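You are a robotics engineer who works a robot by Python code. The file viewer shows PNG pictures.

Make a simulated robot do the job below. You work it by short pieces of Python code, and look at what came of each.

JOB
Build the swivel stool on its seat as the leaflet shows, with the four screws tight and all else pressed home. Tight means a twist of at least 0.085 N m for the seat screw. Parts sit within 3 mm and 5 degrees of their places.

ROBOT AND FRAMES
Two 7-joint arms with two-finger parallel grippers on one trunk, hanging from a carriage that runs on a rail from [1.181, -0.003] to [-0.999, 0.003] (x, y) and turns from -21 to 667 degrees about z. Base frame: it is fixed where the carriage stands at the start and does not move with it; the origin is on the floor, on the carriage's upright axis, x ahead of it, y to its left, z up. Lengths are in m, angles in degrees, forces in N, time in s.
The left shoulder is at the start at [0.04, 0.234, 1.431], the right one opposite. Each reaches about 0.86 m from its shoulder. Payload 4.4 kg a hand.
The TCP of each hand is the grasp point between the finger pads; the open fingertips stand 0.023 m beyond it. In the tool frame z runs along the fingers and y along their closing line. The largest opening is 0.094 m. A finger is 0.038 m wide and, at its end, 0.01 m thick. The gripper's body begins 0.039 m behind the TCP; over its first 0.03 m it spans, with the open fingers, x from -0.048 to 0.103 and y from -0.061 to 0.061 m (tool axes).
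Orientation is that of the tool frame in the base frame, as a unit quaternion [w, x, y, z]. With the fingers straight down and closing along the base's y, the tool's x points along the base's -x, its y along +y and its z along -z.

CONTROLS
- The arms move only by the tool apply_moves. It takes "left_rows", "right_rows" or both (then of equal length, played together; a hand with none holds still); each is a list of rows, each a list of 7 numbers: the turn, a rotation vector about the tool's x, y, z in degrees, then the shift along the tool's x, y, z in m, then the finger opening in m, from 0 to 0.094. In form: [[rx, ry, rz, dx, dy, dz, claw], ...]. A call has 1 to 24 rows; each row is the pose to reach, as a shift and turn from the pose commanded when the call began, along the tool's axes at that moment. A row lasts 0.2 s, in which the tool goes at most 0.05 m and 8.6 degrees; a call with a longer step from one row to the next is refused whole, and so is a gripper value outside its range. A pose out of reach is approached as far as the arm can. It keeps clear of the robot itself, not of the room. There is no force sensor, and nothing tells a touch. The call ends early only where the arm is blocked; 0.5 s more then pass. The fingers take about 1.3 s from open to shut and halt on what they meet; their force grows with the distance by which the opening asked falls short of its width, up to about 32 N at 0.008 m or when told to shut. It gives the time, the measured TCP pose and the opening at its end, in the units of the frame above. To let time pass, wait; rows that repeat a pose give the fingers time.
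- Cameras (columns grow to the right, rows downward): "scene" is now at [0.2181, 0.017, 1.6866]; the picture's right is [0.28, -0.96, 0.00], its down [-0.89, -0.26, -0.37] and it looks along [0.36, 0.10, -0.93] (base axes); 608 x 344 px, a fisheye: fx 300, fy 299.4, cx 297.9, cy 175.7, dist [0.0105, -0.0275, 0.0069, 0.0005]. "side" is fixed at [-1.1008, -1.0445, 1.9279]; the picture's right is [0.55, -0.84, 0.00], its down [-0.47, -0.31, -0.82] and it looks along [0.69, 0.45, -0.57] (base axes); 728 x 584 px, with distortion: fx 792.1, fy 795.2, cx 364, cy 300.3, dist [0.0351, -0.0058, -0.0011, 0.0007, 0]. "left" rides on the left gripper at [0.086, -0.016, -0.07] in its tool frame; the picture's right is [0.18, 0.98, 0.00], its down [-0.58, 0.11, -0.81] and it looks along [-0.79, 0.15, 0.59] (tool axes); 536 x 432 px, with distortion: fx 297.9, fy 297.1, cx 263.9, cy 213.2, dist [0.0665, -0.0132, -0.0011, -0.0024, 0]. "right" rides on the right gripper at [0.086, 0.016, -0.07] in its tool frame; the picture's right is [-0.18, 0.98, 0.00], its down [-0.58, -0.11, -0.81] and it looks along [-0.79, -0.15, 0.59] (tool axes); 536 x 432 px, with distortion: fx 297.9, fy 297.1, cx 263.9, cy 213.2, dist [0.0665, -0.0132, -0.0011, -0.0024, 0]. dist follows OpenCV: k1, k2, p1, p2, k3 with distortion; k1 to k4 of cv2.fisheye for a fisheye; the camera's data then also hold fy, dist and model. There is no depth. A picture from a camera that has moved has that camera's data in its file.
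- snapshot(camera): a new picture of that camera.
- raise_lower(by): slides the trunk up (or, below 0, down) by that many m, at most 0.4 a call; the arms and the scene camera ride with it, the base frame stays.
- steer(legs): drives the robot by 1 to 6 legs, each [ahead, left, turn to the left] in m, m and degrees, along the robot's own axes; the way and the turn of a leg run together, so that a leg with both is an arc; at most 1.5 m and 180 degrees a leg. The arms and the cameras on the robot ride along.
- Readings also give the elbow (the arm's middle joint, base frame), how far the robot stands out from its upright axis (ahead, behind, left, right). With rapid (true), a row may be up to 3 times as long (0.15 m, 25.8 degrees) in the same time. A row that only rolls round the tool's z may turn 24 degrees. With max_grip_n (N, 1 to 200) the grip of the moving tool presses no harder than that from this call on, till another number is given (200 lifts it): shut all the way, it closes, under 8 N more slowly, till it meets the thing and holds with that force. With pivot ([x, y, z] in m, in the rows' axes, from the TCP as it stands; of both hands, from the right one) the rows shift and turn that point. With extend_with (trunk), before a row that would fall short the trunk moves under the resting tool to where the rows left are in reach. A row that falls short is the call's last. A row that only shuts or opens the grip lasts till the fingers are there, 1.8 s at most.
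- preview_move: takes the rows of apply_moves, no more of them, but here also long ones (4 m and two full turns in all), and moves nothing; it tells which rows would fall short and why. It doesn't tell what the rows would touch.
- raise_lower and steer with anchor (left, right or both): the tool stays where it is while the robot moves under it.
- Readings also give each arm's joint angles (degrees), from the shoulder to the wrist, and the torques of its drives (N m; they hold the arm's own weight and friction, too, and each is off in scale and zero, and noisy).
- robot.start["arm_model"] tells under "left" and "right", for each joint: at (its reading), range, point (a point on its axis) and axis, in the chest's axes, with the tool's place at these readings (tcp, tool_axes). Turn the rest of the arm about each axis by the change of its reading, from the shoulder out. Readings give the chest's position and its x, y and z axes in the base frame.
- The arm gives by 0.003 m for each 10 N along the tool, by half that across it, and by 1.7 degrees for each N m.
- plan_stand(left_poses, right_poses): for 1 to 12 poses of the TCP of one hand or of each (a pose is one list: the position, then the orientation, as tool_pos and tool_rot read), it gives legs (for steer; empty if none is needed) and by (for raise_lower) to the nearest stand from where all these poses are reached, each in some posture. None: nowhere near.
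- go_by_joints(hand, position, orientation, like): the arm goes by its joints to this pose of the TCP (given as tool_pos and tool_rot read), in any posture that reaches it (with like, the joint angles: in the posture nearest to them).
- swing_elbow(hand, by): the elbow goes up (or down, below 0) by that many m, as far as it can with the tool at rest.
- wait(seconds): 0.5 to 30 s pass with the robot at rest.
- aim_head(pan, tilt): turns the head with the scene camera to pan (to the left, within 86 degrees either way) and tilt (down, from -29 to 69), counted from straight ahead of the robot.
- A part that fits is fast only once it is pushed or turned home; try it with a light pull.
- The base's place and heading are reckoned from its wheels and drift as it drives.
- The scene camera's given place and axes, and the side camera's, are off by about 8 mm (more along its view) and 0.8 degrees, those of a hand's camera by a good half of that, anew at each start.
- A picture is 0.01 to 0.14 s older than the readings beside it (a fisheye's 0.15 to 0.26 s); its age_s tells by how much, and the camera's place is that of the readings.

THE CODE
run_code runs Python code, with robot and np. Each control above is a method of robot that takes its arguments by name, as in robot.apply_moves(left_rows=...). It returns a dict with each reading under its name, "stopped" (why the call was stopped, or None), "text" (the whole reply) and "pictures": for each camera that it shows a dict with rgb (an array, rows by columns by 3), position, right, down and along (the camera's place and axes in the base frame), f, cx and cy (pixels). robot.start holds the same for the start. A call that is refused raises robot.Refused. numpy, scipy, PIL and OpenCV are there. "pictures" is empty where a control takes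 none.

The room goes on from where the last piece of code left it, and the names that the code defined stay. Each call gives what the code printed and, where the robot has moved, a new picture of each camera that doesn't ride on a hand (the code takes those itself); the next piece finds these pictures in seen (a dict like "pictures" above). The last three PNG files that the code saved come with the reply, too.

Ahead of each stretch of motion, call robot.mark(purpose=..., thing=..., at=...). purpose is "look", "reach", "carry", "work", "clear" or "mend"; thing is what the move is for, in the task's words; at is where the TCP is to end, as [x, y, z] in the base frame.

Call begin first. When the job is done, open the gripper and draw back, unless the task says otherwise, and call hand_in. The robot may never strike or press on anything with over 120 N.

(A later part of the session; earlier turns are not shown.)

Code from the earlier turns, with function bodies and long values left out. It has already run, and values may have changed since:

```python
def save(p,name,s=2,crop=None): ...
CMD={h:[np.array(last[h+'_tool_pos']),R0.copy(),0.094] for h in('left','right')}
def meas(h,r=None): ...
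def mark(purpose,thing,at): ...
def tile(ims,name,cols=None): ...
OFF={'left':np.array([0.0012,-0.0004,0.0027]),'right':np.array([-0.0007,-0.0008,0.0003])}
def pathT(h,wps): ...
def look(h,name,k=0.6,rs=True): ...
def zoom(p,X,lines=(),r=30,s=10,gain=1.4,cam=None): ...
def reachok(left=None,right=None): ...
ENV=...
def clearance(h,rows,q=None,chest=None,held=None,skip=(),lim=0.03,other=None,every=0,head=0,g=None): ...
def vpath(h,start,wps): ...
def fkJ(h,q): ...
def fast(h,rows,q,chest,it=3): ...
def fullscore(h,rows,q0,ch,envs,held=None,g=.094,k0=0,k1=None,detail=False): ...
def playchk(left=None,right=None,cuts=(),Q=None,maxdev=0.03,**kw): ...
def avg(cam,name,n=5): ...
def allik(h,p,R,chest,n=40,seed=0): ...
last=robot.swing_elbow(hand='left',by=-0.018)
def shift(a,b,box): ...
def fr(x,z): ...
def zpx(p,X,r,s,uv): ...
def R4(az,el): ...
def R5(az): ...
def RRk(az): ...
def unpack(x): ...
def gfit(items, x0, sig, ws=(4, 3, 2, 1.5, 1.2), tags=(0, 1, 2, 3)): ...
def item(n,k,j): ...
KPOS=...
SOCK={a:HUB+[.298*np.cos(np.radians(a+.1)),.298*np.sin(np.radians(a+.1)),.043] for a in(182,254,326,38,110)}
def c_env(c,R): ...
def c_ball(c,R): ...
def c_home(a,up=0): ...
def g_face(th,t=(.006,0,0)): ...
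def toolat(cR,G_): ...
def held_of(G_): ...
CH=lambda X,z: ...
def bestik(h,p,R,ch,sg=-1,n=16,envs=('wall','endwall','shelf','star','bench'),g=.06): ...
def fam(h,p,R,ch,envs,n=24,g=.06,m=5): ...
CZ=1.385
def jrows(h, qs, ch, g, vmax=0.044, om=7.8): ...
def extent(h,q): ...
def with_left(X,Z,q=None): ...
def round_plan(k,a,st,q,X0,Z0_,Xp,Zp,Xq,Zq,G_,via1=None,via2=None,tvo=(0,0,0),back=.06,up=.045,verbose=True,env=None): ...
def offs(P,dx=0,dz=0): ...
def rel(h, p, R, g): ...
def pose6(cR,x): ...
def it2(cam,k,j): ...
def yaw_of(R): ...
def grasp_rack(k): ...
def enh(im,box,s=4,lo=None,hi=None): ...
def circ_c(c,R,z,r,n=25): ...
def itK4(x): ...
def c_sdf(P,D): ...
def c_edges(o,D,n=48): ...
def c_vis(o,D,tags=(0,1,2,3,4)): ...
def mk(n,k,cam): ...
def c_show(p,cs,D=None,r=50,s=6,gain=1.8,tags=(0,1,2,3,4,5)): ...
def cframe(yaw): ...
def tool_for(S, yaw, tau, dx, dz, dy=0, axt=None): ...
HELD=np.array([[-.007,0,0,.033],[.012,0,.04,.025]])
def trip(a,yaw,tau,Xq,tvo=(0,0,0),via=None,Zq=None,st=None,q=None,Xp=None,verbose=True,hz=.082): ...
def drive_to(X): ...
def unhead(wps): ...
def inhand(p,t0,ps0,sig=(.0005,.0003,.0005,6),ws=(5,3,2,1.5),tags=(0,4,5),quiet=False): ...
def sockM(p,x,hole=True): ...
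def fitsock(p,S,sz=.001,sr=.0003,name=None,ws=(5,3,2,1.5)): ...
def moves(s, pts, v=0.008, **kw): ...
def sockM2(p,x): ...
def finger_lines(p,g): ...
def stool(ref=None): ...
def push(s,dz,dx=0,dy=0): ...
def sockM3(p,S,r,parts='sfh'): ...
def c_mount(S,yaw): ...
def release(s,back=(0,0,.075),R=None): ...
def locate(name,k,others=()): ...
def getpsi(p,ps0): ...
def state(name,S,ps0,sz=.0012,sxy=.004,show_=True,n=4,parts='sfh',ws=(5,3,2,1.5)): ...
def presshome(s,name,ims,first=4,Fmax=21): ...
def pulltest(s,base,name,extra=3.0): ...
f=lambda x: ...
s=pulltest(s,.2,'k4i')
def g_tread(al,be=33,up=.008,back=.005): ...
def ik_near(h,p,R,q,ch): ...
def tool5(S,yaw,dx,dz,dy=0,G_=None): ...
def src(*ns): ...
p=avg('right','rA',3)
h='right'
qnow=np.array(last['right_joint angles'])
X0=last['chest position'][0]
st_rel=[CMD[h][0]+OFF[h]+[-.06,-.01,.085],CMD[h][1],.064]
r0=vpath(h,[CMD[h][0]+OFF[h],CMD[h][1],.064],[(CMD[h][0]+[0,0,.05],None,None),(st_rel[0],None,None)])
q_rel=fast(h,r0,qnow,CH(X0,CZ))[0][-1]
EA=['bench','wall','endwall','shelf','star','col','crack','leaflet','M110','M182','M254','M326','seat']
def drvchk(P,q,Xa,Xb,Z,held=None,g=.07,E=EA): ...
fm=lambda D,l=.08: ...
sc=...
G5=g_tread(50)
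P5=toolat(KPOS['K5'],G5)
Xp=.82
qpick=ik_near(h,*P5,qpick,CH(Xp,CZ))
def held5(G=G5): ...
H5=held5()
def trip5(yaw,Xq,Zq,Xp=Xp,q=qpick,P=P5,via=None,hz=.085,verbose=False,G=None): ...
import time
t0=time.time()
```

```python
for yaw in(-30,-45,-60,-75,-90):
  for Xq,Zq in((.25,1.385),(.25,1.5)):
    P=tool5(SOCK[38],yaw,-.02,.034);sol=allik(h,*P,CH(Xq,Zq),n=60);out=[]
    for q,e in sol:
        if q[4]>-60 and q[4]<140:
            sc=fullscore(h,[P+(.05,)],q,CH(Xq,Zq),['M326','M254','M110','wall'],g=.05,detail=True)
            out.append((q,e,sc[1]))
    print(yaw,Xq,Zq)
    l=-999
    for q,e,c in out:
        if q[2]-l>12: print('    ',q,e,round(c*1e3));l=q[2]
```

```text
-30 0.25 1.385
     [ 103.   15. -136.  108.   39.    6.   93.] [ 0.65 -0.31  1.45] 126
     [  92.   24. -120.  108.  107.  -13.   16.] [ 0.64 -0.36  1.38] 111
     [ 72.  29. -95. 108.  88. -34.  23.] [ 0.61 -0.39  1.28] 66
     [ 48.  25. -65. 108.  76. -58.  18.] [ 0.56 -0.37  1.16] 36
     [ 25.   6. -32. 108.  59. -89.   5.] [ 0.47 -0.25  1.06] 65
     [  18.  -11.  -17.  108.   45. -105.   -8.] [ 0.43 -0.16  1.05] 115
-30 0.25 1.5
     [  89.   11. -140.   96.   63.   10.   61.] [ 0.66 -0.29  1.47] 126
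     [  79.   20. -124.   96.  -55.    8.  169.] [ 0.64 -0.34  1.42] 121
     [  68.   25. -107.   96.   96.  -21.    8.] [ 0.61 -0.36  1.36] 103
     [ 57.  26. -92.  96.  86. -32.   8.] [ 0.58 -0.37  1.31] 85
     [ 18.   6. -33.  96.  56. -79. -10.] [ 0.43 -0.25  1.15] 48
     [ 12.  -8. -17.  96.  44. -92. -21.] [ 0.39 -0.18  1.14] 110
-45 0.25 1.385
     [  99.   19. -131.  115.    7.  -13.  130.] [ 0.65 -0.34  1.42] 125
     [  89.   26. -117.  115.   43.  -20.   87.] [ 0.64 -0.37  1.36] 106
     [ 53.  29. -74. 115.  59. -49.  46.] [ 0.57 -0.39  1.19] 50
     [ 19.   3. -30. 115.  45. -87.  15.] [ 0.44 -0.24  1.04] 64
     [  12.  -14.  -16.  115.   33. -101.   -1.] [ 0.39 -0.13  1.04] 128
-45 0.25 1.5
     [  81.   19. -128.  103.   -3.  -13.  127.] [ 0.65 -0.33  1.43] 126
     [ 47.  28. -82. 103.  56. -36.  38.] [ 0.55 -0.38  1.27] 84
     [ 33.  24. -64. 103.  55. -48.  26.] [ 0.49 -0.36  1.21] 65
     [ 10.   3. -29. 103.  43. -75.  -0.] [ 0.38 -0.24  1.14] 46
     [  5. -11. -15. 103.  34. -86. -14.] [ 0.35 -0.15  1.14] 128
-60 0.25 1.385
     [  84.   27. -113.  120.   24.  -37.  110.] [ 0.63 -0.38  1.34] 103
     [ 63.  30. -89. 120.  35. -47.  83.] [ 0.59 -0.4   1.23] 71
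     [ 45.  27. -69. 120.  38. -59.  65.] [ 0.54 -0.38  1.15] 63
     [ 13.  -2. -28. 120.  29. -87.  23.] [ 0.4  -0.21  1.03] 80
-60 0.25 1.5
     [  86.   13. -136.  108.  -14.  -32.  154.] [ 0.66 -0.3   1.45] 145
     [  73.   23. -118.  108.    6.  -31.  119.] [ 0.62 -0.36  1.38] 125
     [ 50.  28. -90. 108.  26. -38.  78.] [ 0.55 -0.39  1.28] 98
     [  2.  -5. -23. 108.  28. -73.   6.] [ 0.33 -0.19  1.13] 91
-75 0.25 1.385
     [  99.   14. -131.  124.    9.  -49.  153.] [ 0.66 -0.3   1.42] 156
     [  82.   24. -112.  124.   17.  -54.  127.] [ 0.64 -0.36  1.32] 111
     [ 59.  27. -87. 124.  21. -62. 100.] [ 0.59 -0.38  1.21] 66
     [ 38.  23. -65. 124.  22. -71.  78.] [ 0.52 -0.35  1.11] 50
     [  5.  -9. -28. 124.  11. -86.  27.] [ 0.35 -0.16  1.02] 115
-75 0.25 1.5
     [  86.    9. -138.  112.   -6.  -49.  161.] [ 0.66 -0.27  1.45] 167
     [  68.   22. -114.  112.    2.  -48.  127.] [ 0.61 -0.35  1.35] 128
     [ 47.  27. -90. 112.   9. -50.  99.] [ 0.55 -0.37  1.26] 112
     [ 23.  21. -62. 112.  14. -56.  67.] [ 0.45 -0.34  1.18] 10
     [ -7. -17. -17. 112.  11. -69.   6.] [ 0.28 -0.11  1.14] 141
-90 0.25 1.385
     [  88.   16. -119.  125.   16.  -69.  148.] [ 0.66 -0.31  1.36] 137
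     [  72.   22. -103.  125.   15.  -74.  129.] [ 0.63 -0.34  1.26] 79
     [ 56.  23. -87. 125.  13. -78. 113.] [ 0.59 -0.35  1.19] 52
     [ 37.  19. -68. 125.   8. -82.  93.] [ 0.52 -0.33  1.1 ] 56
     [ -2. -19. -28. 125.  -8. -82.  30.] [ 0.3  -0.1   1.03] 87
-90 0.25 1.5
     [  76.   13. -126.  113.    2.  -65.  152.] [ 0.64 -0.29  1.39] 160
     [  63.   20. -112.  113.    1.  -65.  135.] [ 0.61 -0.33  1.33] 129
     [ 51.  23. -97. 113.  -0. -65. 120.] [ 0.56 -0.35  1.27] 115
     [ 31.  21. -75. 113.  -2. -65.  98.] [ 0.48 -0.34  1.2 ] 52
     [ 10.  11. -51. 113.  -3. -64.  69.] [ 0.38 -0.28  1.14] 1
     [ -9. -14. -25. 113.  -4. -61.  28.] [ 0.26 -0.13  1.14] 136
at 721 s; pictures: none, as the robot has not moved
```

```python
for al in(45,50):
 G=g_tread(al);P=toolat(KPOS['K5'],G)
 for Xp_ in(.76,.82):
    sol=allik(h,*P,CH(Xp_,CZ),n=120);print(al,Xp_)
    for sg in(-1,1):
        l=-999
        for q,e in sol:
            if np.sign(q[5])==sg and q[2]-l>10:
                sc=fullscore(h,[P+(.07,)],q,CH(Xp_,CZ),['M326','endwall','shelf','star'],g=.07,detail=True);print('    ',q,e,round(sc[1]*1e3));l=q[2]
```

```text
26.  45.  55. -70.  64.] [ 0.88 -0.31  1.03] 76
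     [ 12.   5.  43.  45.  40. -75.  59.] [ 0.9  -0.29  1.03] 88
     [ 18.   1.  61.  45.  23. -80.  52.] [ 0.93 -0.27  1.03] 108
     [ 24.  -2.  78.  45.   8. -81.  45.] [ 0.96 -0.25  1.04] 129
     [ 30.  -2.  93.  45.  -6. -82.  38.] [ 0.99 -0.25  1.06] 149
     [ 35.  -1. 107.  45. -18. -80.  32.] [ 1.01 -0.26  1.07] 150
     [ 41.   2. 124.  45. -33. -77.  25.] [ 1.03 -0.27  1.09] 150
     [ 46.   7. 144.  45. -52. -71.  18.] [ 1.05 -0.3   1.11] 150
     [  44.   34. -136.   45.   50.   40. -161.] [ 1.01 -0.43  1.14] 150
     [  36.   39. -110.   45.   19.   34. -149.] [ 0.97 -0.45  1.13] 150
     [  27.   40.  -86.   45.  -10.   34. -135.] [ 0.94 -0.45  1.11] 150
     [  23.   39.  -75.   45.  -24.   35. -128.] [ 0.93 -0.45  1.1 ] 148
     [  18.   38.  -61.   45.  -39.   37. -121.] [ 0.91 -0.44  1.09] 135
     [  14.   36.  -50.   45.  -52.   40. -117.] [ 0.9  -0.43  1.08] 123
     [  11.   33.  -39.   45.  -64.   44. -114.] [ 0.89 -0.42  1.07] 111
     [   9.   30.  -28.   45.  -74.   48. -111.] [ 0.88 -0.41  1.06] 99
     [   7.   24.  -11.   45.  -91.   55. -110.] [ 0.87 -0.38  1.05] 84
     [   7.   18.    6.   45. -107.   62. -112.] [ 0.87 -0.35  1.04] 75
     [   8.   13.   19.   45. -119.   67. -114.] [ 0.88 -0.33  1.03] 74
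     [  10.    9.   30.   45. -129.   71. -117.] [ 0.89 -0.31  1.03] 78
     [  14.    3.   49.   45. -146.   77. -124.] [ 0.91 -0.28  1.03] 94
     [  35.   -1.  108.   45.  161.   80. -148.] [ 1.01 -0.26  1.07] 150
     [  45.    5.  138.   45.  134.   73. -160.] [ 1.05 -0.29  1.11] 150
45 0.82
     [  46.   37. -144.   57. -113.  -40.    2.] [ 1.06 -0.45  1.15] 150
     [  42.   41. -132.   57. -126.  -36.    6.] [ 1.04 -0.46  1.15] 150
     [  37.   43. -120.   57. -139.  -32.   12.] [ 1.02 -0.47  1.14] 150
     [  32.   45. -108.   57. -154.  -30.   20.] [ 1.   -0.48  1.14] 150
     [ 15.  45. -72.  57. 158. -29.  48.] [ 0.94 -0.48  1.11] 150
     [  5.  40. -47.  57. 128. -35.  63.] [ 0.91 -0.46  1.09] 150
     [ -3.  29. -15.  57.  96. -49.  72.] [ 0.87 -0.41  1.05] 108
     [ -4.  17.  10.  57.  73. -63.  70.] [ 0.87 -0.35  1.03] 86
     [ -1.   8.  30.  57.  55. -73.  64.] [ 0.88 -0.3   1.02] 92
     [  4.   1.  45.  57.  41. -80.  58.] [ 0.91 -0.26  1.01] 110
     [ 10.  -3.  59.  57.  29. -84.  52.] [ 0.94 -0.24  1.02] 131
     [ 16.  -6.  73.  57.  16. -87.  45.] [ 0.97 -0.23  1.03] 150
     [ 25.  -7.  93.  57.  -1. -89.  34.] [ 1.02 -0.22  1.04] 150
     [ 30.  -6. 105.  57. -12. -88.  28.] [ 1.04 -0.23  1.06] 150
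     [ 39.  -2. 123.  57. -29. -84.  18.] [ 1.08 -0.25  1.08] 150
     [ 43.   1. 134.  57. -38. -81.  13.] [ 1.1  -0.26  1.1 ] 150
     [  36.   44. -117.   57.   37.   31. -166.] [ 1.02 -0.47  1.14] 150
     [  28.   46. -100.   57.   15.   28. -154.] [ 0.99 -0.48  1.13] 149
     [  21.   46.  -85.   57.   -4.   28. -142.] [ 0.97 -0.48  1.12] 149
     [  16.   45.  -73.   57.  -21.   29. -133.] [ 0.95 -0.48  1.11] 150
     [   8.   42.  -55.   57.  -43.   33. -121.] [ 0.92 -0.47  1.1 ] 150
     [   4.   40.  -44.   57.  -56.   36. -115.] [ 0.9  -0.46  1.08] 148
     [  -0.   35.  -31.   57.  -69.   41. -111.] [ 0.89 -0.44  1.07] 130
     [  -3.   31.  -19.   57.  -80.   47. -109.] [ 0.87 -0.42  1.06] 113
     [  -4.   25.   -6.   57.  -93.   54. -108.] [ 0.87 -0.39  1.04] 97
     [  -4.   19.    6.   57. -103.   61. -109.] [ 0.86 -0.36  1.03] 88
     [  -2.   11.   21.   57. -117.   69. -113.] [ 0.87 -0.32  1.02] 87
     [   0.    6.   33.   57. -128.   75. -117.] [ 0.89 -0.29  1.01] 95
     [   7.   -1.   52.   57. -145.   82. -125.] [ 0.92 -0.25  1.02] 120
     [  34.   -5.  112.   57.  161.   87. -156.] [ 1.06 -0.23  1.07] 150
     [  44.    2.  137.   57.  139.   80. -168.] [ 1.1  -0.27  1.1 ] 150
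50 0.76
     [  43.   31. -144.   39. -120.  -49.   17.] [ 1.01 -0.41  1.13] 150
     [  40.   34. -129.   39. -135.  -46.   21.] [ 0.99 -0.42  1.12] 150
     [  37.   36. -118.   39. -147.  -43.   25.] [ 0.98 -0.43  1.12] 150
     [  33.   37. -106.   39. -161.  -42.   30.] [ 0.97 -0.44  1.11] 150
     [ 21.  37. -69.  39. 158. -42.  47.] [ 0.92 -0.43  1.09] 139
     [  9.  25. -14.  39. 100. -56.  62.] [ 0.88 -0.39  1.05] 92
     [  8.  18.   6.  39.  80. -64.  62.] [ 0.88 -0.35  1.04] 83
     [ 11.  11.  27.  39.  60. -71.  59.] [ 0.89 -0.32  1.03] 85
     [ 14.   7.  43.  39.  45. -76.  55.] [ 0.91 -0.3   1.03] 93
     [ 18.   4.  60.  39.  29. -80.  50.] [ 0.93 -0.28  1.04] 108
     [ 22.   2.  72.  39.  18. -82.  45.] [ 0.95 -0.28  1.04] 120
     [ 27.   1.  86.  39.   4. -83.  40.] [ 0.97 -0.27  1.05] 136
     [ 33.   2. 106.  39. -14. -82.  32.] [ 1.   -0.28  1.07] 150
     [ 38.   4. 122.  39. -29. -80.  27.] [ 1.02 -0.29  1.08] 150
     [ 41.   7. 135.  39. -41. -77.  22.] [ 1.03 -0.3   1.09] 150
     [  42.   32. -139.   39.   55.   48. -162.] [ 1.   -0.42  1.13] 150
     [  34.   37. -108.   39.   22.   42. -151.] [ 0.97 -0.44  1.12] 150
     [  26.   38.  -84.   39.   -5.   41. -140.] [ 0.94 -0.44  1.1 ] 150
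     [  22.   37.  -71.   39.  -20.   42. -134.] [ 0.93 -0.44  1.09] 141
     [  16.   34.  -52.   39.  -41.   45. -127.] [ 0.91 -0.43  1.08] 124
     [  13.   32.  -39.   39.  -54.   48. -123.] [ 0.9  -0.41  1.07] 113
     [  11.   29.  -28.   39.  -66.   51. -120.] [ 0.89 -0.4   1.06] 103
     [   9.   26.  -17.   39.  -77.   55. -119.] [ 0.88 -0.39  1.05] 94
     [   8.   22.   -6.   39.  -88.   59. -118.] [ 0.88 -0.37  1.05] 88
     [   9.   17.    9.   39. -103.   65. -119.] [ 0.88 -0.35  1.04] 83
     [  10.   13.   22.   39. -115.   69. -120.] [ 0.89 -0.33  1.03] 83
     [  12.   10.   33.   39. -125.   73. -123.] [ 0.9  -0.32  1.03] 87
     [  15.    5.   50.   39. -141.   78. -127.] [ 0.92 -0.29  1.03] 99
     [  35.    2.  111.   39.  161.   82. -150.] [ 1.   -0.28  1.07] 150
     [  42.    8.  140.   39.  134.   76. -159.] [ 1.03 -0.31  1.1 ] 150
50 0.82
     [  44.   36. -144.   52. -114.  -48.    4.] [ 1.06 -0.44  1.14] 150
     [  39.   40. -131.   52. -127.  -43.    8.] [ 1.04 -0.46  1.14] 150
     [  30.   44. -105.   52. -154.  -37.   19.] [ 1.   -0.47  1.13] 150
     [ 11.  42. -61.  52. 153. -37.  46.] [ 0.93 -0.46  1.1 ] 150
     [  7.  40. -50.  52. 141. -39.  52.] [ 0.91 -0.46  1.09] 150
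     [ -3.  27. -12.  52. 100. -54.  64.] [ 0.88 -0.4   1.05] 107
     [ -3.  17.  12.  52.  77. -66.  64.] [ 0.87 -0.35  1.03] 92
     [  1.   9.  31.  52.  60. -75.  60.] [ 0.89 -0.31  1.02] 98
     [  5.   3.  47.  52.  45. -82.  55.] [ 0.92 -0.27  1.02] 114
     [ 10.  -1.  59.  52.  34. -86.  50.] [ 0.94 -0.26  1.02] 131
     [ 16.  -3.  73.  52.  20. -89.  43.] [ 0.97 -0.24  1.03] 150
     [ 23.  -4.  90.  52.   5. -91.  35.] [ 1.01 -0.24  1.04] 150
     [ 30.  -3. 107.  52. -12. -90.  27.] [ 1.04 -0.24  1.06] 150
     [ 36.  -0. 122.  52. -26. -88.  20.] [ 1.07 -0.26  1.07] 150
     [ 42.   4. 139.  52. -42. -83.  12.] [ 1.09 -0.28  1.09] 150
     [  36.   41. -122.   52.   44.   40. -169.] [ 1.02 -0.46  1.14] 150
     [  25.   44.  -94.   52.   13.   35. -154.] [ 0.98 -0.47  1.12] 150
     [  18.   44.  -80.   52.   -4.   35. -145.] [ 0.96 -0.47  1.11] 150
     [  13.   43.  -68.   52.  -18.   36. -138.] [ 0.94 -0.47  1.1 ] 150
     [   9.   41.  -57.   52.  -31.   37. -132.] [ 0.92 -0.46  1.09] 150
     [   4.   38.  -43.   52.  -47.   41. -124.] [ 0.9  -0.45  1.08] 146
     [   0.   34.  -30.   52.  -61.   46. -120.] [ 0.89 -0.43  1.07] 129
     [  -2.   29.  -17.   52.  -75.   51. -117.] [ 0.88 -0.41  1.05] 113
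     [  -3.   24.   -3.   52.  -88.   58. -115.] [ 0.87 -0.38  1.04] 100
     [  -3.   17.   10.   52. -101.   65. -116.] [ 0.87 -0.35  1.03] 93
     [  -1.   12.   23.   52. -113.   72. -118.] [ 0.88 -0.32  1.02] 94
     [   2.    7.   35.   52. -124.   77. -121.] [ 0.9  -0.3   1.02] 101
     [   7.    1.   52.   52. -140.   84. -127.] [ 0.93 -0.27  1.02] 121
     [  33.   -2.  115.   52.  161.   89. -157.] [ 1.06 -0.25  1.06] 150
     [  42.    5.  139.   52.  138.   83. -168.] [ 1.09 -0.28  1.09] 150
at 721 s; pictures: none, as the robot has not moved
```

```python
def jmix(qa,qb,pa,pb,ch,g,n=10,bulge=(0,0,0),vmax=.044,om=7.8):
    # orientations of the joint-linear way, positions on a (bowed) straight line
    out=[]
    for t in np.linspace(0,1,n+1)[1:]:
        B=fkJ(h,qa*(1-t)+qb*t)[1];out.append((pa*(1-t)+pb*t+np.array(bulge)*np.sin(np.pi*t),B,g,vmax,om))
    return out
hv5=(P5[0]-P5[1][:,2]*.055+[0,0,.012],P5[1],.07)
for Xp_ in(.78,.82):
  for qg in([7,40,-50,52,141,-39,52],[-3,27,-12,52,100,-54,64]):
   for bl in((0,0,0),(-.05,0,0)):
    qh=ik_near(h,hv5[0],hv5[1],np.array(qg,float),CH(Xp_,CZ));st=offs(st_rel,Xp_-X0)
    w=jmix(q_rel,qh,st[0],hv5[0],CH(Xp_,CZ),.07,bulge=bl);w[-1]=hv5
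    r1=vpath(h,st,w+[(P5[0],P5[1],.07)]);with_left(Xp_,CZ)
    sc=fullscore(h,r1,q_rel,CH(Xp_,CZ),EA+['larm'],g=.07,k1=len(r1)-3,detail=True)
    print(Xp_,np.round(qh),bl,len(r1),'mar %.0f step %.0f'%(sc[2],sc[3]),np.round(sc[4][-1]),fm(sc[5]))
print(np.round(sc[4]))
```

```text
0.78 [  8.  48. -51.  60. 141. -39.  58.] (0, 0, 0) 27 mar 8 step 9 [ 17.  39. -66.  45. 156. -40.  47.] {'bench': 68, 'shelf': 41, 'crack': 42}
0.78 [  8.  48. -51.  60. 141. -39.  58.] (-0.05, 0, 0) 27 mar 3 step 9 [ 19.  39. -71.  45. 161. -39.  45.] {'bench': 68, 'shelf': 32, 'crack': 41}
0.78 [ -4.  33. -11.  60. 101. -56.  71.] (0, 0, 0) 27 mar 11 step 9 [ 16.  38. -63.  45. 152. -40.  49.] {'bench': 66, 'shelf': 37, 'crack': 40}
0.78 [ -4.  33. -11.  60. 101. -56.  71.] (-0.05, 0, 0) 27 mar 5 step 9 [ 18.  39. -68.  45. 158. -40.  46.] {'bench': 66, 'shelf': 29, 'crack': 39}
0.82 [  1.  50. -48.  66. 143. -37.  55.] (0, 0, 0) 27 mar 2 step 8 [ 13.  43. -68.  52. 161. -36.  42.] {'bench': 68, 'endwall': 79, 'shelf': 39, 'crack': 42}
0.82 [  1.  50. -48.  66. 143. -37.  55.] (-0.05, 0, 0) 27 mar -4 step 8 [ 15.  44. -73.  52. 167. -35.  39.] {'bench': 68, 'shelf': 30, 'crack': 41}
0.82 [-11.  34.  -9.  66. 102. -54.  71.] (0, 0, 0) 27 mar 5 step 8 [ 12.  43. -65.  52. 158. -36.  44.] {'bench': 66, 'endwall': 79, 'shelf': 35, 'crack': 41}
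0.82 [-11.  34.  -9.  66. 102. -54.  71.] (-0.05, 0, 0) 27 mar -2 step 8 [ 14.  43. -71.  52. 165. -35.  41.] {'bench': 66, 'shelf': 27, 'crack': 40}
[[ 50.  74. -53. 129.  87. -71. -12.]
 [ 46.  76. -54. 130.  88. -65.  -8.]
 [ 43.  79. -55. 130.  88. -60.  -4.]
 [ 39.  80. -57. 129.  89. -54.  -1.]
 [ 36.  82. -58. 128.  90. -49.   2.]
 [ 33.  83. -60. 127.  92. -44.   5.]
 [ 30.  83. -62. 126.  95. -40.   6.]
 [ 28.  83. -63. 124.  98. -36.   8.]
 [ 25.  83. -64. 121. 103. -32.   8.]
 [ 23.  82. -66. 119. 108. -30.   8.]
 [ 21.  81. -66. 116. 113. -28.   8.]
 [ 19.  80. -67. 113. 120. -26.   7.]
 [ 17.  78. -66. 110. 126. -26.   6.]
 [ 15.  77. -66. 107. 132. -25.   6.]
 [ 13.  75. -65. 104. 137. -26.   6.]
 [ 11.  73. -65. 100. 142. -26.   8.]
 [ 10.  71. -65.  97. 146. -27.  10.]
 [  9.  69. -64.  93. 150. -28.  13.]
 [  9.  67. -65.  89. 153. -29.  16.]
 [  9.  65. -65.  85. 156. -29.  20.]
 [  9.  62. -66.  81. 158. -30.  24.]
 [  9.  60. -66.  77. 160. -31.  28.]
 [ 10.  58. -67.  73. 163. -32.  33.]
 [ 11.  56. -69.  69. 165. -32.  38.]
 [ 12.  52. -70.  63. 166. -33.  41.]
 [ 14.  46. -70.  56. 165. -35.  41.]
 [ 14.  43. -71.  52. 165. -35.  41.]]
at 721 s; pictures: none, as the robot has not moved
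```

```python
Xp=.78;qpick=ik_near(h,*P5,np.array([16,38,-63,45,152,-40,49.]),CH(Xp,CZ))
for yaw in(-30,-45,-60,-75):
  for Xq in(.2,.27):
    for Zq in(1.385,1.47):
        trip5(yaw,Xq,Zq,Xp=Xp,q=qpick,verbose=True,hz=.10)
```

```text
-30 0.2 1.385 n 23 c 30 mar 12/38 step 13 [ 67.  27. -87.  97.  95. -41.  10.] elb [ 0.56 -0.37  1.25] lift {} drv {'star': 30} pl {} star 107
-30 0.2 1.47 n 23 c 30 mar 12/44 step 12 [ 59.  24. -87.  89.  95. -38.   0.] elb [ 0.54 -0.36  1.29] lift {} drv {'star': 30} pl {} star 125
-30 0.27 1.385 n 23 c 30 mar 12/25 step 13 [ 73.  30. -98. 111.  83. -31.  29.] elb [ 0.63 -0.39  1.28] lift {} drv {'star': 30} pl {} star 114
-30 0.27 1.47 n 23 c 30 mar 12/31 step 12 [ 64.  28. -99. 103.  82. -28.  19.] elb [ 0.62 -0.38  1.31] lift {} drv {'star': 30} pl {} star 125
-45 0.2 1.385 n 22 c 30 mar -1/1 step 19 [ 108.    9. -144.  105.  115.   13.   32.] elb [ 0.6  -0.27  1.47] lift {} drv {'star': 30} pl {} star 126
-45 0.2 1.47 n 22 c 30 mar -0/-1 step 18 [  96.    8. -145.   97.  114.   15.   27.] elb [ 0.61 -0.27  1.48] lift {} drv {'star': 30} pl {} star 126
-45 0.27 1.385 n 22 c 30 mar -3/-3 step 19 [ 113.    2. -150.  118.  135.   27.   18.] elb [ 0.67 -0.24  1.51] lift {} drv {'star': 30} pl {} star 126
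-45 0.27 1.47 n 22 c 30 mar -2/-4 step 18 [  99.    2. -151.  109.  134.   28.   11.] elb [ 0.68 -0.24  1.5 ] lift {} drv {'star': 30} pl {} star 126
-60 0.2 1.385 n 21 c 30 mar -5/-7 step 18 [ 114.   -2. -154.  111.  146.   31.   24.] elb [ 0.59 -0.21  1.51] lift {} drv {'star': 30} pl {} star 126
-60 0.2 1.47 n 21 c 30 mar -4/-7 step 17 [ 101.   -2. -154.  103.  145.   33.   18.] elb [ 0.61 -0.21  1.51] lift {} drv {'star': 30} pl {} star 126
-60 0.27 1.385 n 21 c 30 mar -4/-5 step 19 [ 115.   -3. -152.  123.  157.   41.   13.] elb [ 0.66 -0.2   1.52] lift {} drv {'star': 30} pl {} star 126
-60 0.27 1.47 n 21 c 30 mar -2/-6 step 17 [ 100.   -2. -153.  114.  155.   43.    6.] elb [ 0.68 -0.21  1.51] lift {} drv {'star': 30} pl {} star 126
-75 0.2 1.385 n 19 c 30 mar -9/-9 step 23 [ 117.  -10. -156.  116.  166.   42.   24.] elb [ 0.58 -0.16  1.53] lift {} drv {'star': 30} pl {} star 122
-75 0.2 1.47 n 19 c 30 mar -9/-10 step 20 [ 103.   -9. -157.  107.  165.   45.   18.] elb [ 0.61 -0.17  1.52] lift {} drv {'star': 30} pl {} star 122
-75 0.27 1.385 n 19 c 30 mar -20/-20 step 23 [ 116.   -9. -151.  127.  175.   53.   15.] elb [ 0.65 -0.16  1.52] lift {} drv {'star': 30} pl {} star 122
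-75 0.27 1.47 n 19 c 30 mar -17/-16 step 21 [ 100.   -7. -153.  118.  171.   56.    8.] elb [ 0.68 -0.18  1.51] lift {} drv {'star': 30} pl {} star 122
at 721 s; pictures: none, as the robot has not moved
```

```python
for yaw in(-15,-22,-30):
  for Xq in(.2,.25):
        r=trip5(yaw,Xq,CZ,Xp=Xp,q=qpick,verbose=True,hz=.10);print('      max q6',np.round(r[4][:,5].max()))
yaw5=-22;Xq5=.23
r=trip5(yaw5,Xq5,CZ,Xp=Xp,q=qpick,verbose=True,hz=.10);print(np.round(r[4]))
S=SOCK[38];hv=tool5(S,yaw5,.016,.10)
r4=vpath(h,[hv[0],hv[1],.05],[tool5(S,yaw5,.0235,.051)+(.05,),tool5(S,yaw5,-.016,.047)+(.05,),tool5(S,yaw5,-.02,.033)+(.05,),tool5(S,yaw5,-.02,.033)+(.066,)])
with_left(Xq5,CZ);_=clearance(h,r4,r[4][-1],CH(Xq5,CZ),lim=.06,skip=('K5',))
with_left(Xp,CZ);_=clearance(h,[(hv5[0],hv5[1],.07),(P5[0],P5[1],.07)],qpick,CH(Xp,CZ),lim=.06)
```

```text
-15 0.2 1.385 n 25 c 30 mar 12/44 step 12 [ 60.  22. -74.  89. 102. -60. -10.] elb [ 0.56 -0.34  1.22] lift {'endwall': 31} drv {'endwall': 31, 'star': 30} pl {'M326': 54} star 88
      max q6 -29.0
-15 0.25 1.385 n 25 c 30 mar 12/34 step 12 [ 60.  25. -77. 100.  97. -55.  -2.] elb [ 0.6  -0.37  1.21] lift {} drv {'star': 30} pl {'M326': 36} star 77
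      max q6 -28.0
-22 0.2 1.385 n 24 c 30 mar 12/41 step 12 [ 62.  24. -78.  93.  99. -52.  -2.] elb [ 0.56 -0.36  1.23] lift {'endwall': 46} drv {'endwall': 46, 'star': 30} pl {'M326': 56} star 93
      max q6 -25.0
-22 0.25 1.385 n 24 c 30 mar 12/31 step 12 [ 63.  27. -83. 103.  94. -47.   7.] elb [ 0.6  -0.38  1.23] lift {} drv {'star': 30} pl {'M326': 47} star 86
      max q6 -24.0
-30 0.2 1.385 n 23 c 30 mar 12/38 step 13 [ 67.  27. -87.  97.  95. -41.  10.] elb [ 0.56 -0.37  1.25] lift {} drv {'star': 30} pl {} star 107
      max q6 -20.0
-30 0.25 1.385 n 23 c 30 mar 12/28 step 13 [ 71.  29. -95. 108.  88. -34.  23.] elb [ 0.61 -0.39  1.27] lift {} drv {'star': 30} pl {} star 110
      max q6 -16.0
-22 0.23 1.385 n 24 c 30 mar 12/35 step 12 [ 63.  26. -81.  99.  96. -49.   4.] elb [ 0.58 -0.37  1.23] lift {} drv {'star': 30} pl {'M326': 50} star 88
[[ 16.  41. -63.  51. 152. -38.  51.]
 [ 16.  48. -65.  63. 151. -32.  55.]
 [ 16.  51. -65.  71. 149. -29.  54.]
 [ 16.  52. -65.  76. 146. -28.  51.]
 [ 16.  53. -65.  80. 144. -27.  47.]
 [ 18.  54. -65.  85. 141. -26.  45.]
 [ 19.  55. -66.  89. 137. -25.  43.]
 [ 21.  55. -67.  92. 134. -25.  41.]
 [ 24.  55. -69.  95. 130. -24.  40.]
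 [ 27.  55. -71.  98. 126. -24.  39.]
 [ 30.  54. -73. 101. 121. -25.  38.]
 [ 33.  54. -74. 104. 117. -25.  38.]
 [ 37.  53. -76. 106. 113. -26.  38.]
 [ 40.  51. -77. 108. 108. -27.  38.]
 [ 43.  50. -78. 109. 104. -29.  37.]
 [ 46.  48. -79. 111. 101. -31.  37.]
 [ 49.  46. -80. 112.  98. -34.  36.]
 [ 53.  43. -80. 112.  96. -36.  34.]
 [ 56.  40. -80. 113.  95. -39.  32.]
 [ 59.  37. -80. 112.  94. -42.  29.]
 [ 62.  34. -80. 112.  93. -44.  26.]
 [ 65.  31. -80. 111.  93. -47.  22.]
 [ 67.  28. -80. 110.  93. -49.  19.]
 [ 68.  27. -80. 109.  93. -50.  18.]]
right 5 rows; end q [ 63.  26. -80. 100.  96. -49.   4.] elb [ 0.58 -0.37  1.23] short 0.000 margin [103.  49.  65.  35.  68.  66. 155.] max step 7.0
   close: [('finger', 'star', 4, 2), ('fore', 'M326', 33, 4)]
right 2 rows; end q [ 16.  38. -63.  45. 152. -40.  49.] elb [ 0.92 -0.45  1.09] short 0.000 margin [ 79.  61.  84.  43.  11.  75. 120.] max step 15.0
   close: [('finger', 'bench', 3, 1), ('body', 'crack', 9, 1), ('finger', 'K5', 10, 1), ('finger', 'crack', 12, 1), ('body', 'K5', 15, 1), ('conn', 'crack', 18, 1), ('conn', 'bench', 26, 1), ('conn', 'K5', 32, 1), ('body', 'bench', 36, 1), ('wrist', 'K5', 39, 1), ('wrist', 'crack', 60, 1), ('fore', 'K5', 60, 1)]
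at 721 s; pictures: none, as the robot has not moved
```

```python
q=release(s,(-.06,-.01,.085));save(q,'a.png',2)
print(stool());print(last['right_joint angles'])
p=avg('right','r4back',3);save(p,'b.png',2)
```

```text
right pos [ 0.632  -0.2845  1.1988] err [-3.   2.4 -7.4] rot [-0.1  0.2 -0. ] grip 0.0635 q [51.4, 71.4, -52.4, 128.9, 86.4, -73.4, -12.6] elb [0.3814, -0.5834, 1.3084] tq [11.26, 7.38, 8.03, 0.52, -0.09, 0.51, -0.07]
t 723.9 chest [0.2232, -0.0009, 1.3827] stopped None
{'seat': [0.01, 0.12], 'tip326': [-0.45, 0.5], 'tip254': [-0.1, -0.2]}
[51.4, 71.4, -52.4, 128.9, 86.4, -73.4, -12.6]
at 724 s; pictures: scene, side, a.png, b.png
```

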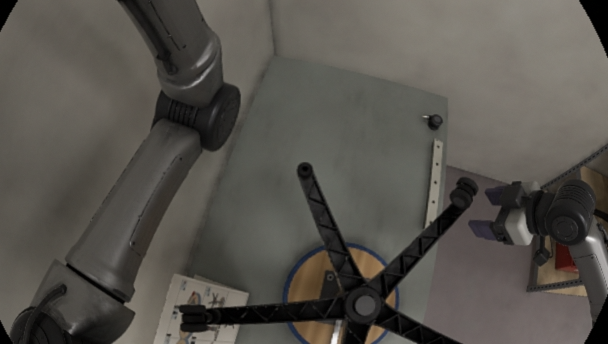

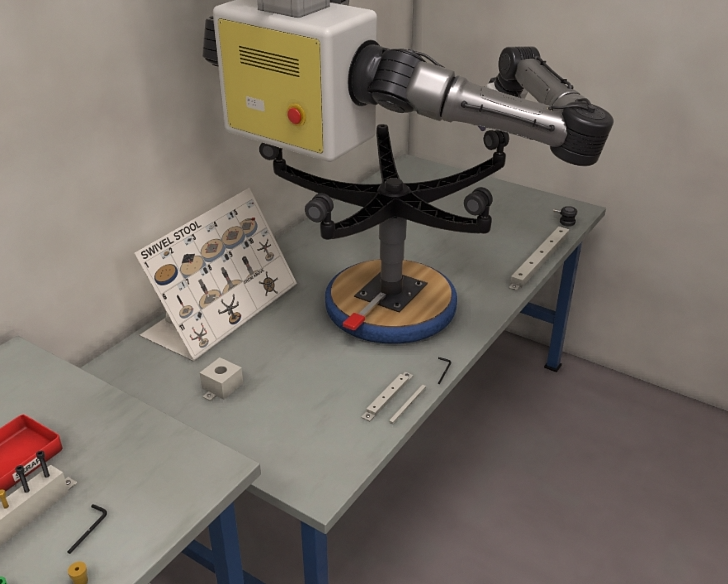

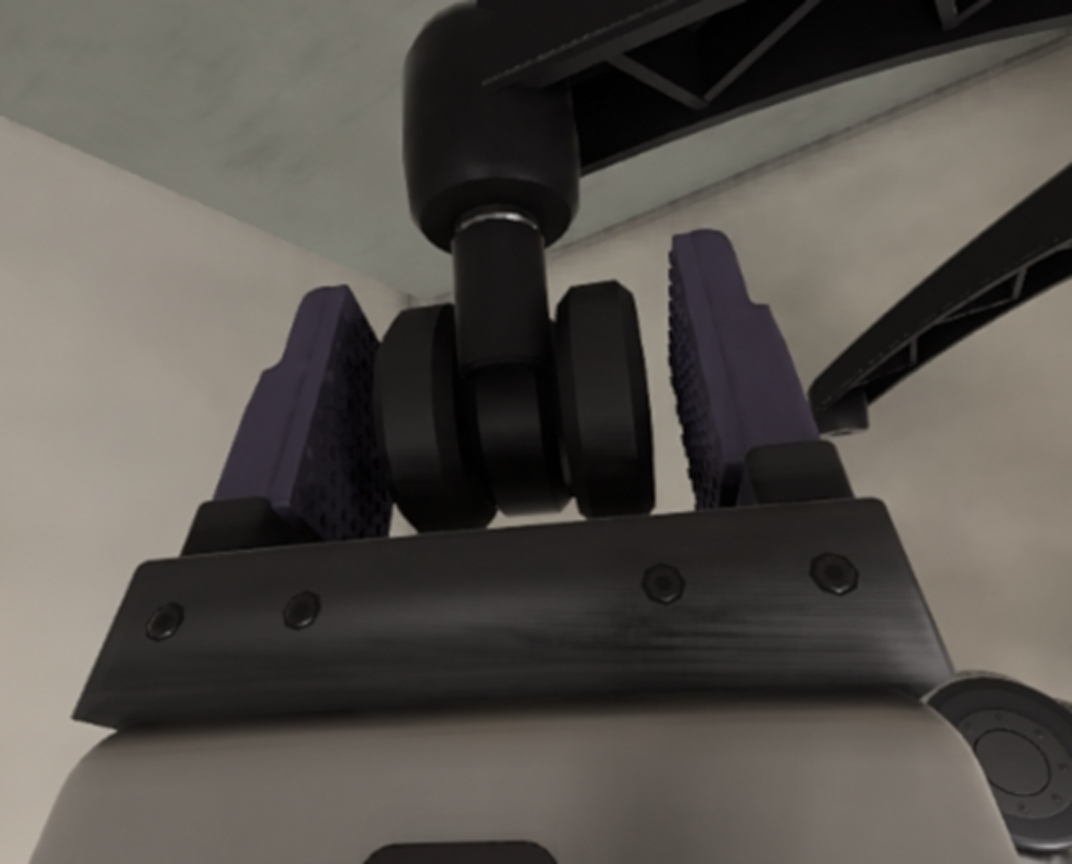

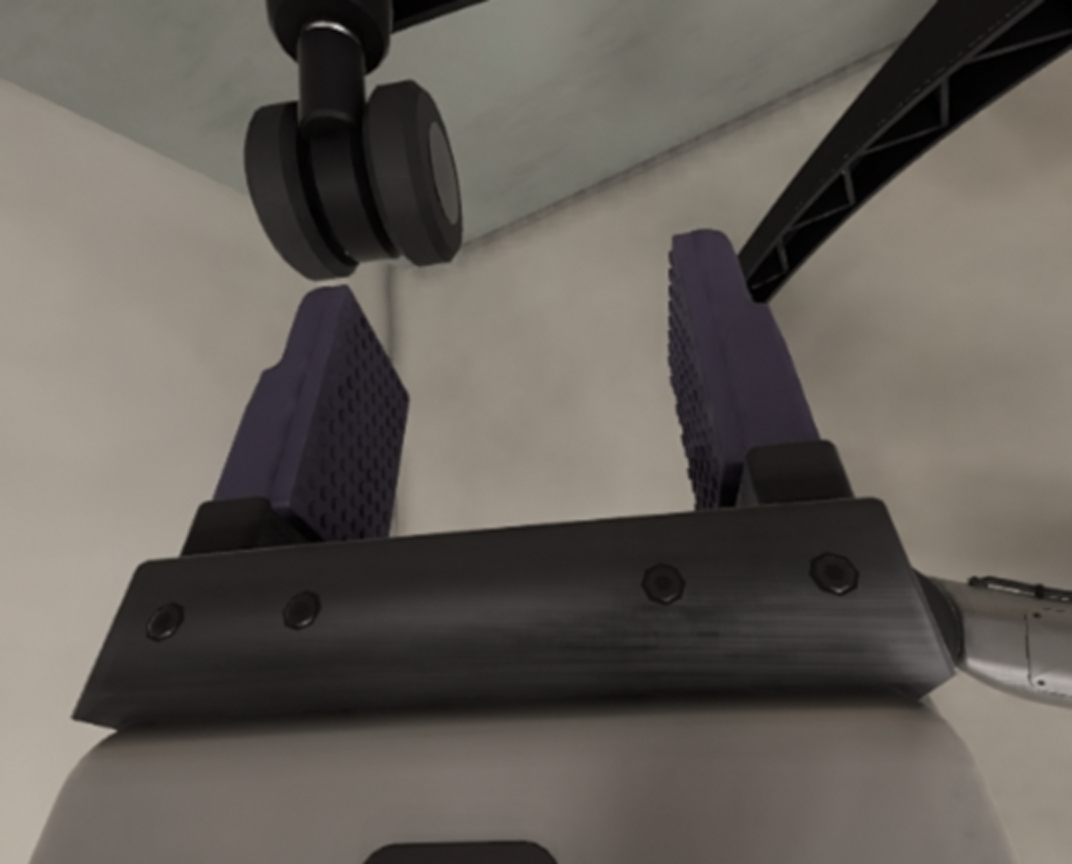

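```python
OFF['right']=meas('right')[0]-CMD['right'][0]
print(fm(drvchk([meas('right')[0],CMD['right'][1]],np.array(last['right_joint angles']),last['chest position'][0],.79,last['chest position'][2])))
mark('reach','caster',P5[0])
drive_to(.78)
print(stool())
```

```text
{'shelf': 46, 'M326': 25}
left pos [1.1468 0.1488 1.7853] err [-1.1 -8.3  6.1] rot [0.3 0.5 0.4] grip 0.0656 q [72.8, -2.0, -8.1, 118.0, 1.5, -11.6, -27.7] elb [1.1808, 0.2078, 1.3006] tq [18.92, -1.71, 2.42, 0.32, -0.02, -0.22, 0.24]
right pos [ 1.1753 -0.2923  1.2003] err [-0.9  4.8 -5.9] rot [-0.1  0.1  0.2] grip 0.0635 q [51.4, 71.5, -52.4, 128.9, 86.5, -73.4, -12.7] elb [0.9216, -0.5861, 1.3056] tq [11.29, 8.05, 8.2, 0.87, -0.08, 0.53, -0.04]
t 727.3 chest [0.7689, -0.0019, 1.3806] stopped None
robot [ 0.7682 -0.0066 -1.2   ] None
{'seat': [-0.04, 0.0], 'tip326': [-0.38, 0.36], 'tip254': [-0.15, -0.38]}
at 727 s; pictures: scene, side
```

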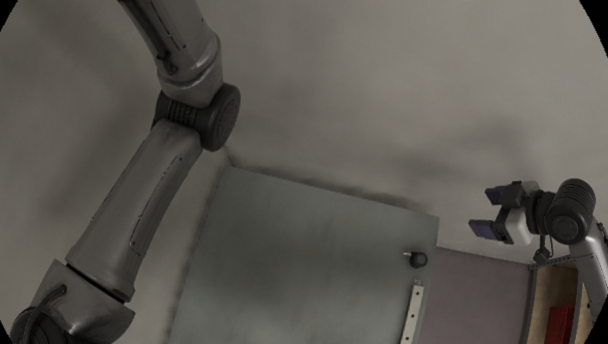

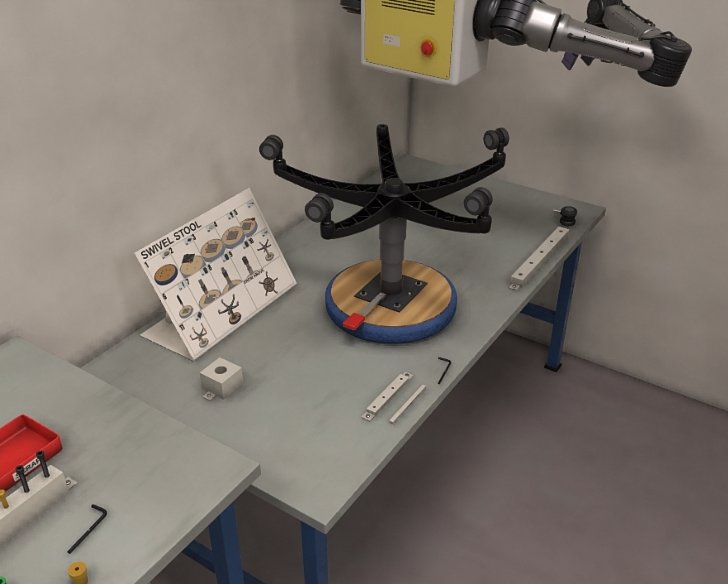

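```python
OFF['right']=meas('right')[0]-CMD['right'][0]
p=avg('scene','sc5',4);q=avg('side','sd5',4)
tile([c_show(p,[KPOS['K5']],r=30,s=10,tags=(0,1,2)),zoom(p,KPOS['K5'][0],[],30,10,1.8),c_show(q,[KPOS['K5']],r=30,s=10,tags=(0,1,2))],'v.png',3)
Xp=last['chest position'][0];chp=np.array(last['chest position']);qn=np.array(last['right_joint angles']);st=[meas('right')[0],CMD[h][1],.064]
hv5=(P5[0]-P5[1][:,2]*.07+[0,0,.012],P5[1],.07)
for qg in([7,40,-50,52,141,-39,52],[-3,27,-12,52,100,-54,64]):
  for bl in((0,0,0),(.03,0,0)):
    qh=ik_near(h,hv5[0],hv5[1],np.array(qg,float),chp)
    w=jmix(qn,qh,st[0],hv5[0],chp,.07,bulge=bl);w[-1]=hv5
    r1=vpath(h,st,w+[(P5[0],P5[1],.07)]);with_left(Xp,CZ)
    sc=fullscore(h,r1,qn,chp,EA+['larm'],g=.07,k1=len(r1)-3,detail=True)
    print(np.round(qh),bl,len(r1),'mar %.0f step %.0f'%(sc[2],sc[3]),np.round(sc[4][-1]),fm(sc[5]),reachok(None,pathT(h,w+[(P5[0],P5[1],.07)])))
```

```text
[  8.  50. -51.  62. 141. -39.  60.] (0, 0, 0) 27 mar 8 step 9 [ 19.  39. -66.  44. 155. -40.  49.] {'bench': 72, 'shelf': 37, 'crack': 45} (True, 'every row is in reach')
[  8.  50. -51.  62. 141. -39.  60.] (0.03, 0, 0) 27 mar 11 step 9 [ 18.  38. -64.  44. 152. -40.  50.] {'bench': 72, 'shelf': 41, 'crack': 46} (True, 'every row is in reach')
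[ -4.  35. -11.  62. 101. -57.  74.] (0, 0, 0) 27 mar 11 step 9 [ 18.  38. -64.  44. 152. -40.  50.] {'bench': 70, 'shelf': 34, 'crack': 44} (True, 'every row is in reach')
[ -4.  35. -11.  62. 101. -57.  74.] (0.03, 0, 0) 27 mar 14 step 9 [ 17.  38. -61.  44. 149. -41.  51.] {'bench': 70, 'shelf': 39, 'crack': 44} (True, 'every row is in reach')
at 727 s; pictures: scene, side, v.png
```

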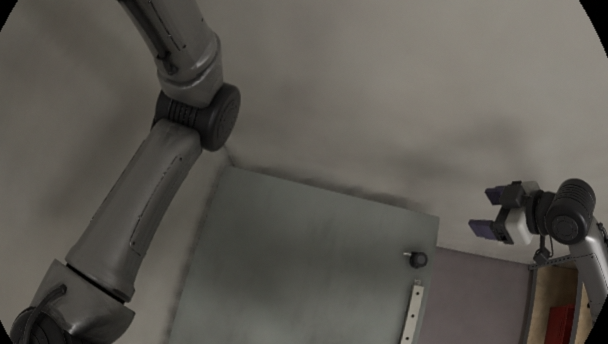

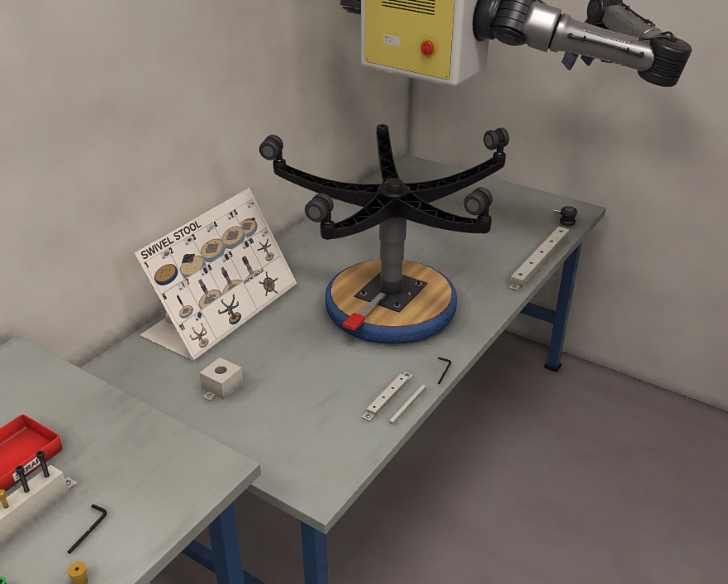

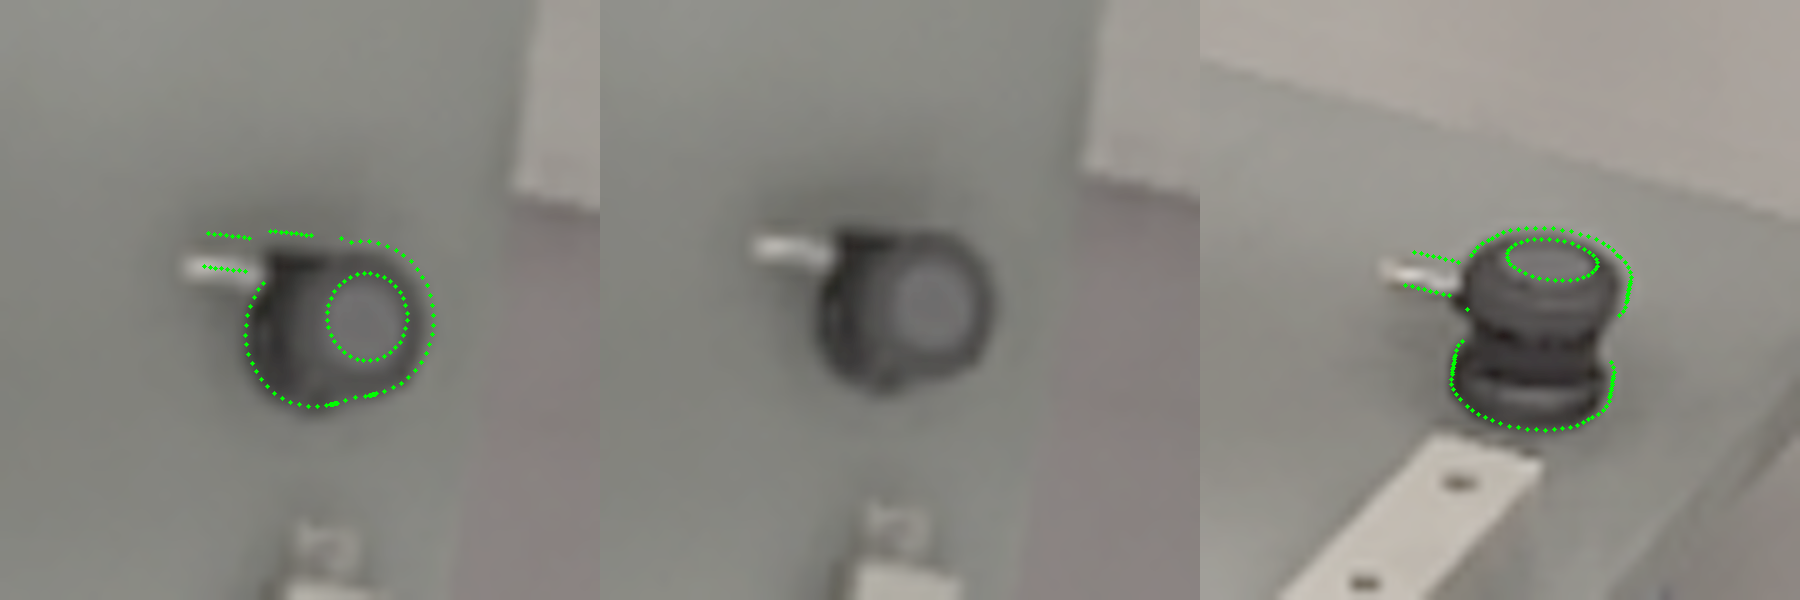

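```python
qh=ik_near(h,hv5[0],hv5[1],np.array([-3,27,-12,52,100,-54,64.]),chp)
w=jmix(qn,qh,st[0],hv5[0],chp,.07,bulge=(.02,0,0));w[-1]=hv5
rows=pathT(h,w);print(len(rows))
Qp=fast(h,vpath(h,st,w),qn,chp)[0]
mark('reach','caster',P5[0])
if len(rows)<=24: playchk(None,rows,Q={'right':Qp},tol=.015)
else: playchk(None,rows,cuts=(13,),Q={'right':Qp},maxdev=.06,tol=.015)
p5=look('right','k5a');save(p5,'a.png',2);save(c_show(p5,[KPOS['K5']],r=100,s=5,tags=(0,1,2,3)),'v.png',1)
```

```text
25
row 13 right elbow off prediction 13 mm [23.2, 67.5, -58.6, 97.6, 114.7, -38.8, 20.7]
right pos [ 1.1317 -0.3968  0.7699] err [-1.1  4.8 -5.8] rot [-0.1  0.2  0.2] grip 0.0695 q [10.0, 49.0, -52.7, 61.1, 140.0, -39.9, 60.4] elb [0.8646, -0.5067, 1.1248] tq [8.75, 12.88, 4.95, 1.85, 0.27, -0.2, -0.08]
t 733.6 chest [0.77, -0.0017, 1.3818] stopped None
row 25 right elbow off prediction 18 mm [10.0, 49.0, -52.7, 61.1, 140.0, -39.9, 60.4]
k5a tcp [ 1.1316 -0.3971  0.7699] off [-1.2  4.5 -5.8] cam-meas [-0.1 -0.6 -0.1] rot [-0.18  0.13  0.27]
at 734 s; pictures: scene, side, a.png, v.png
```

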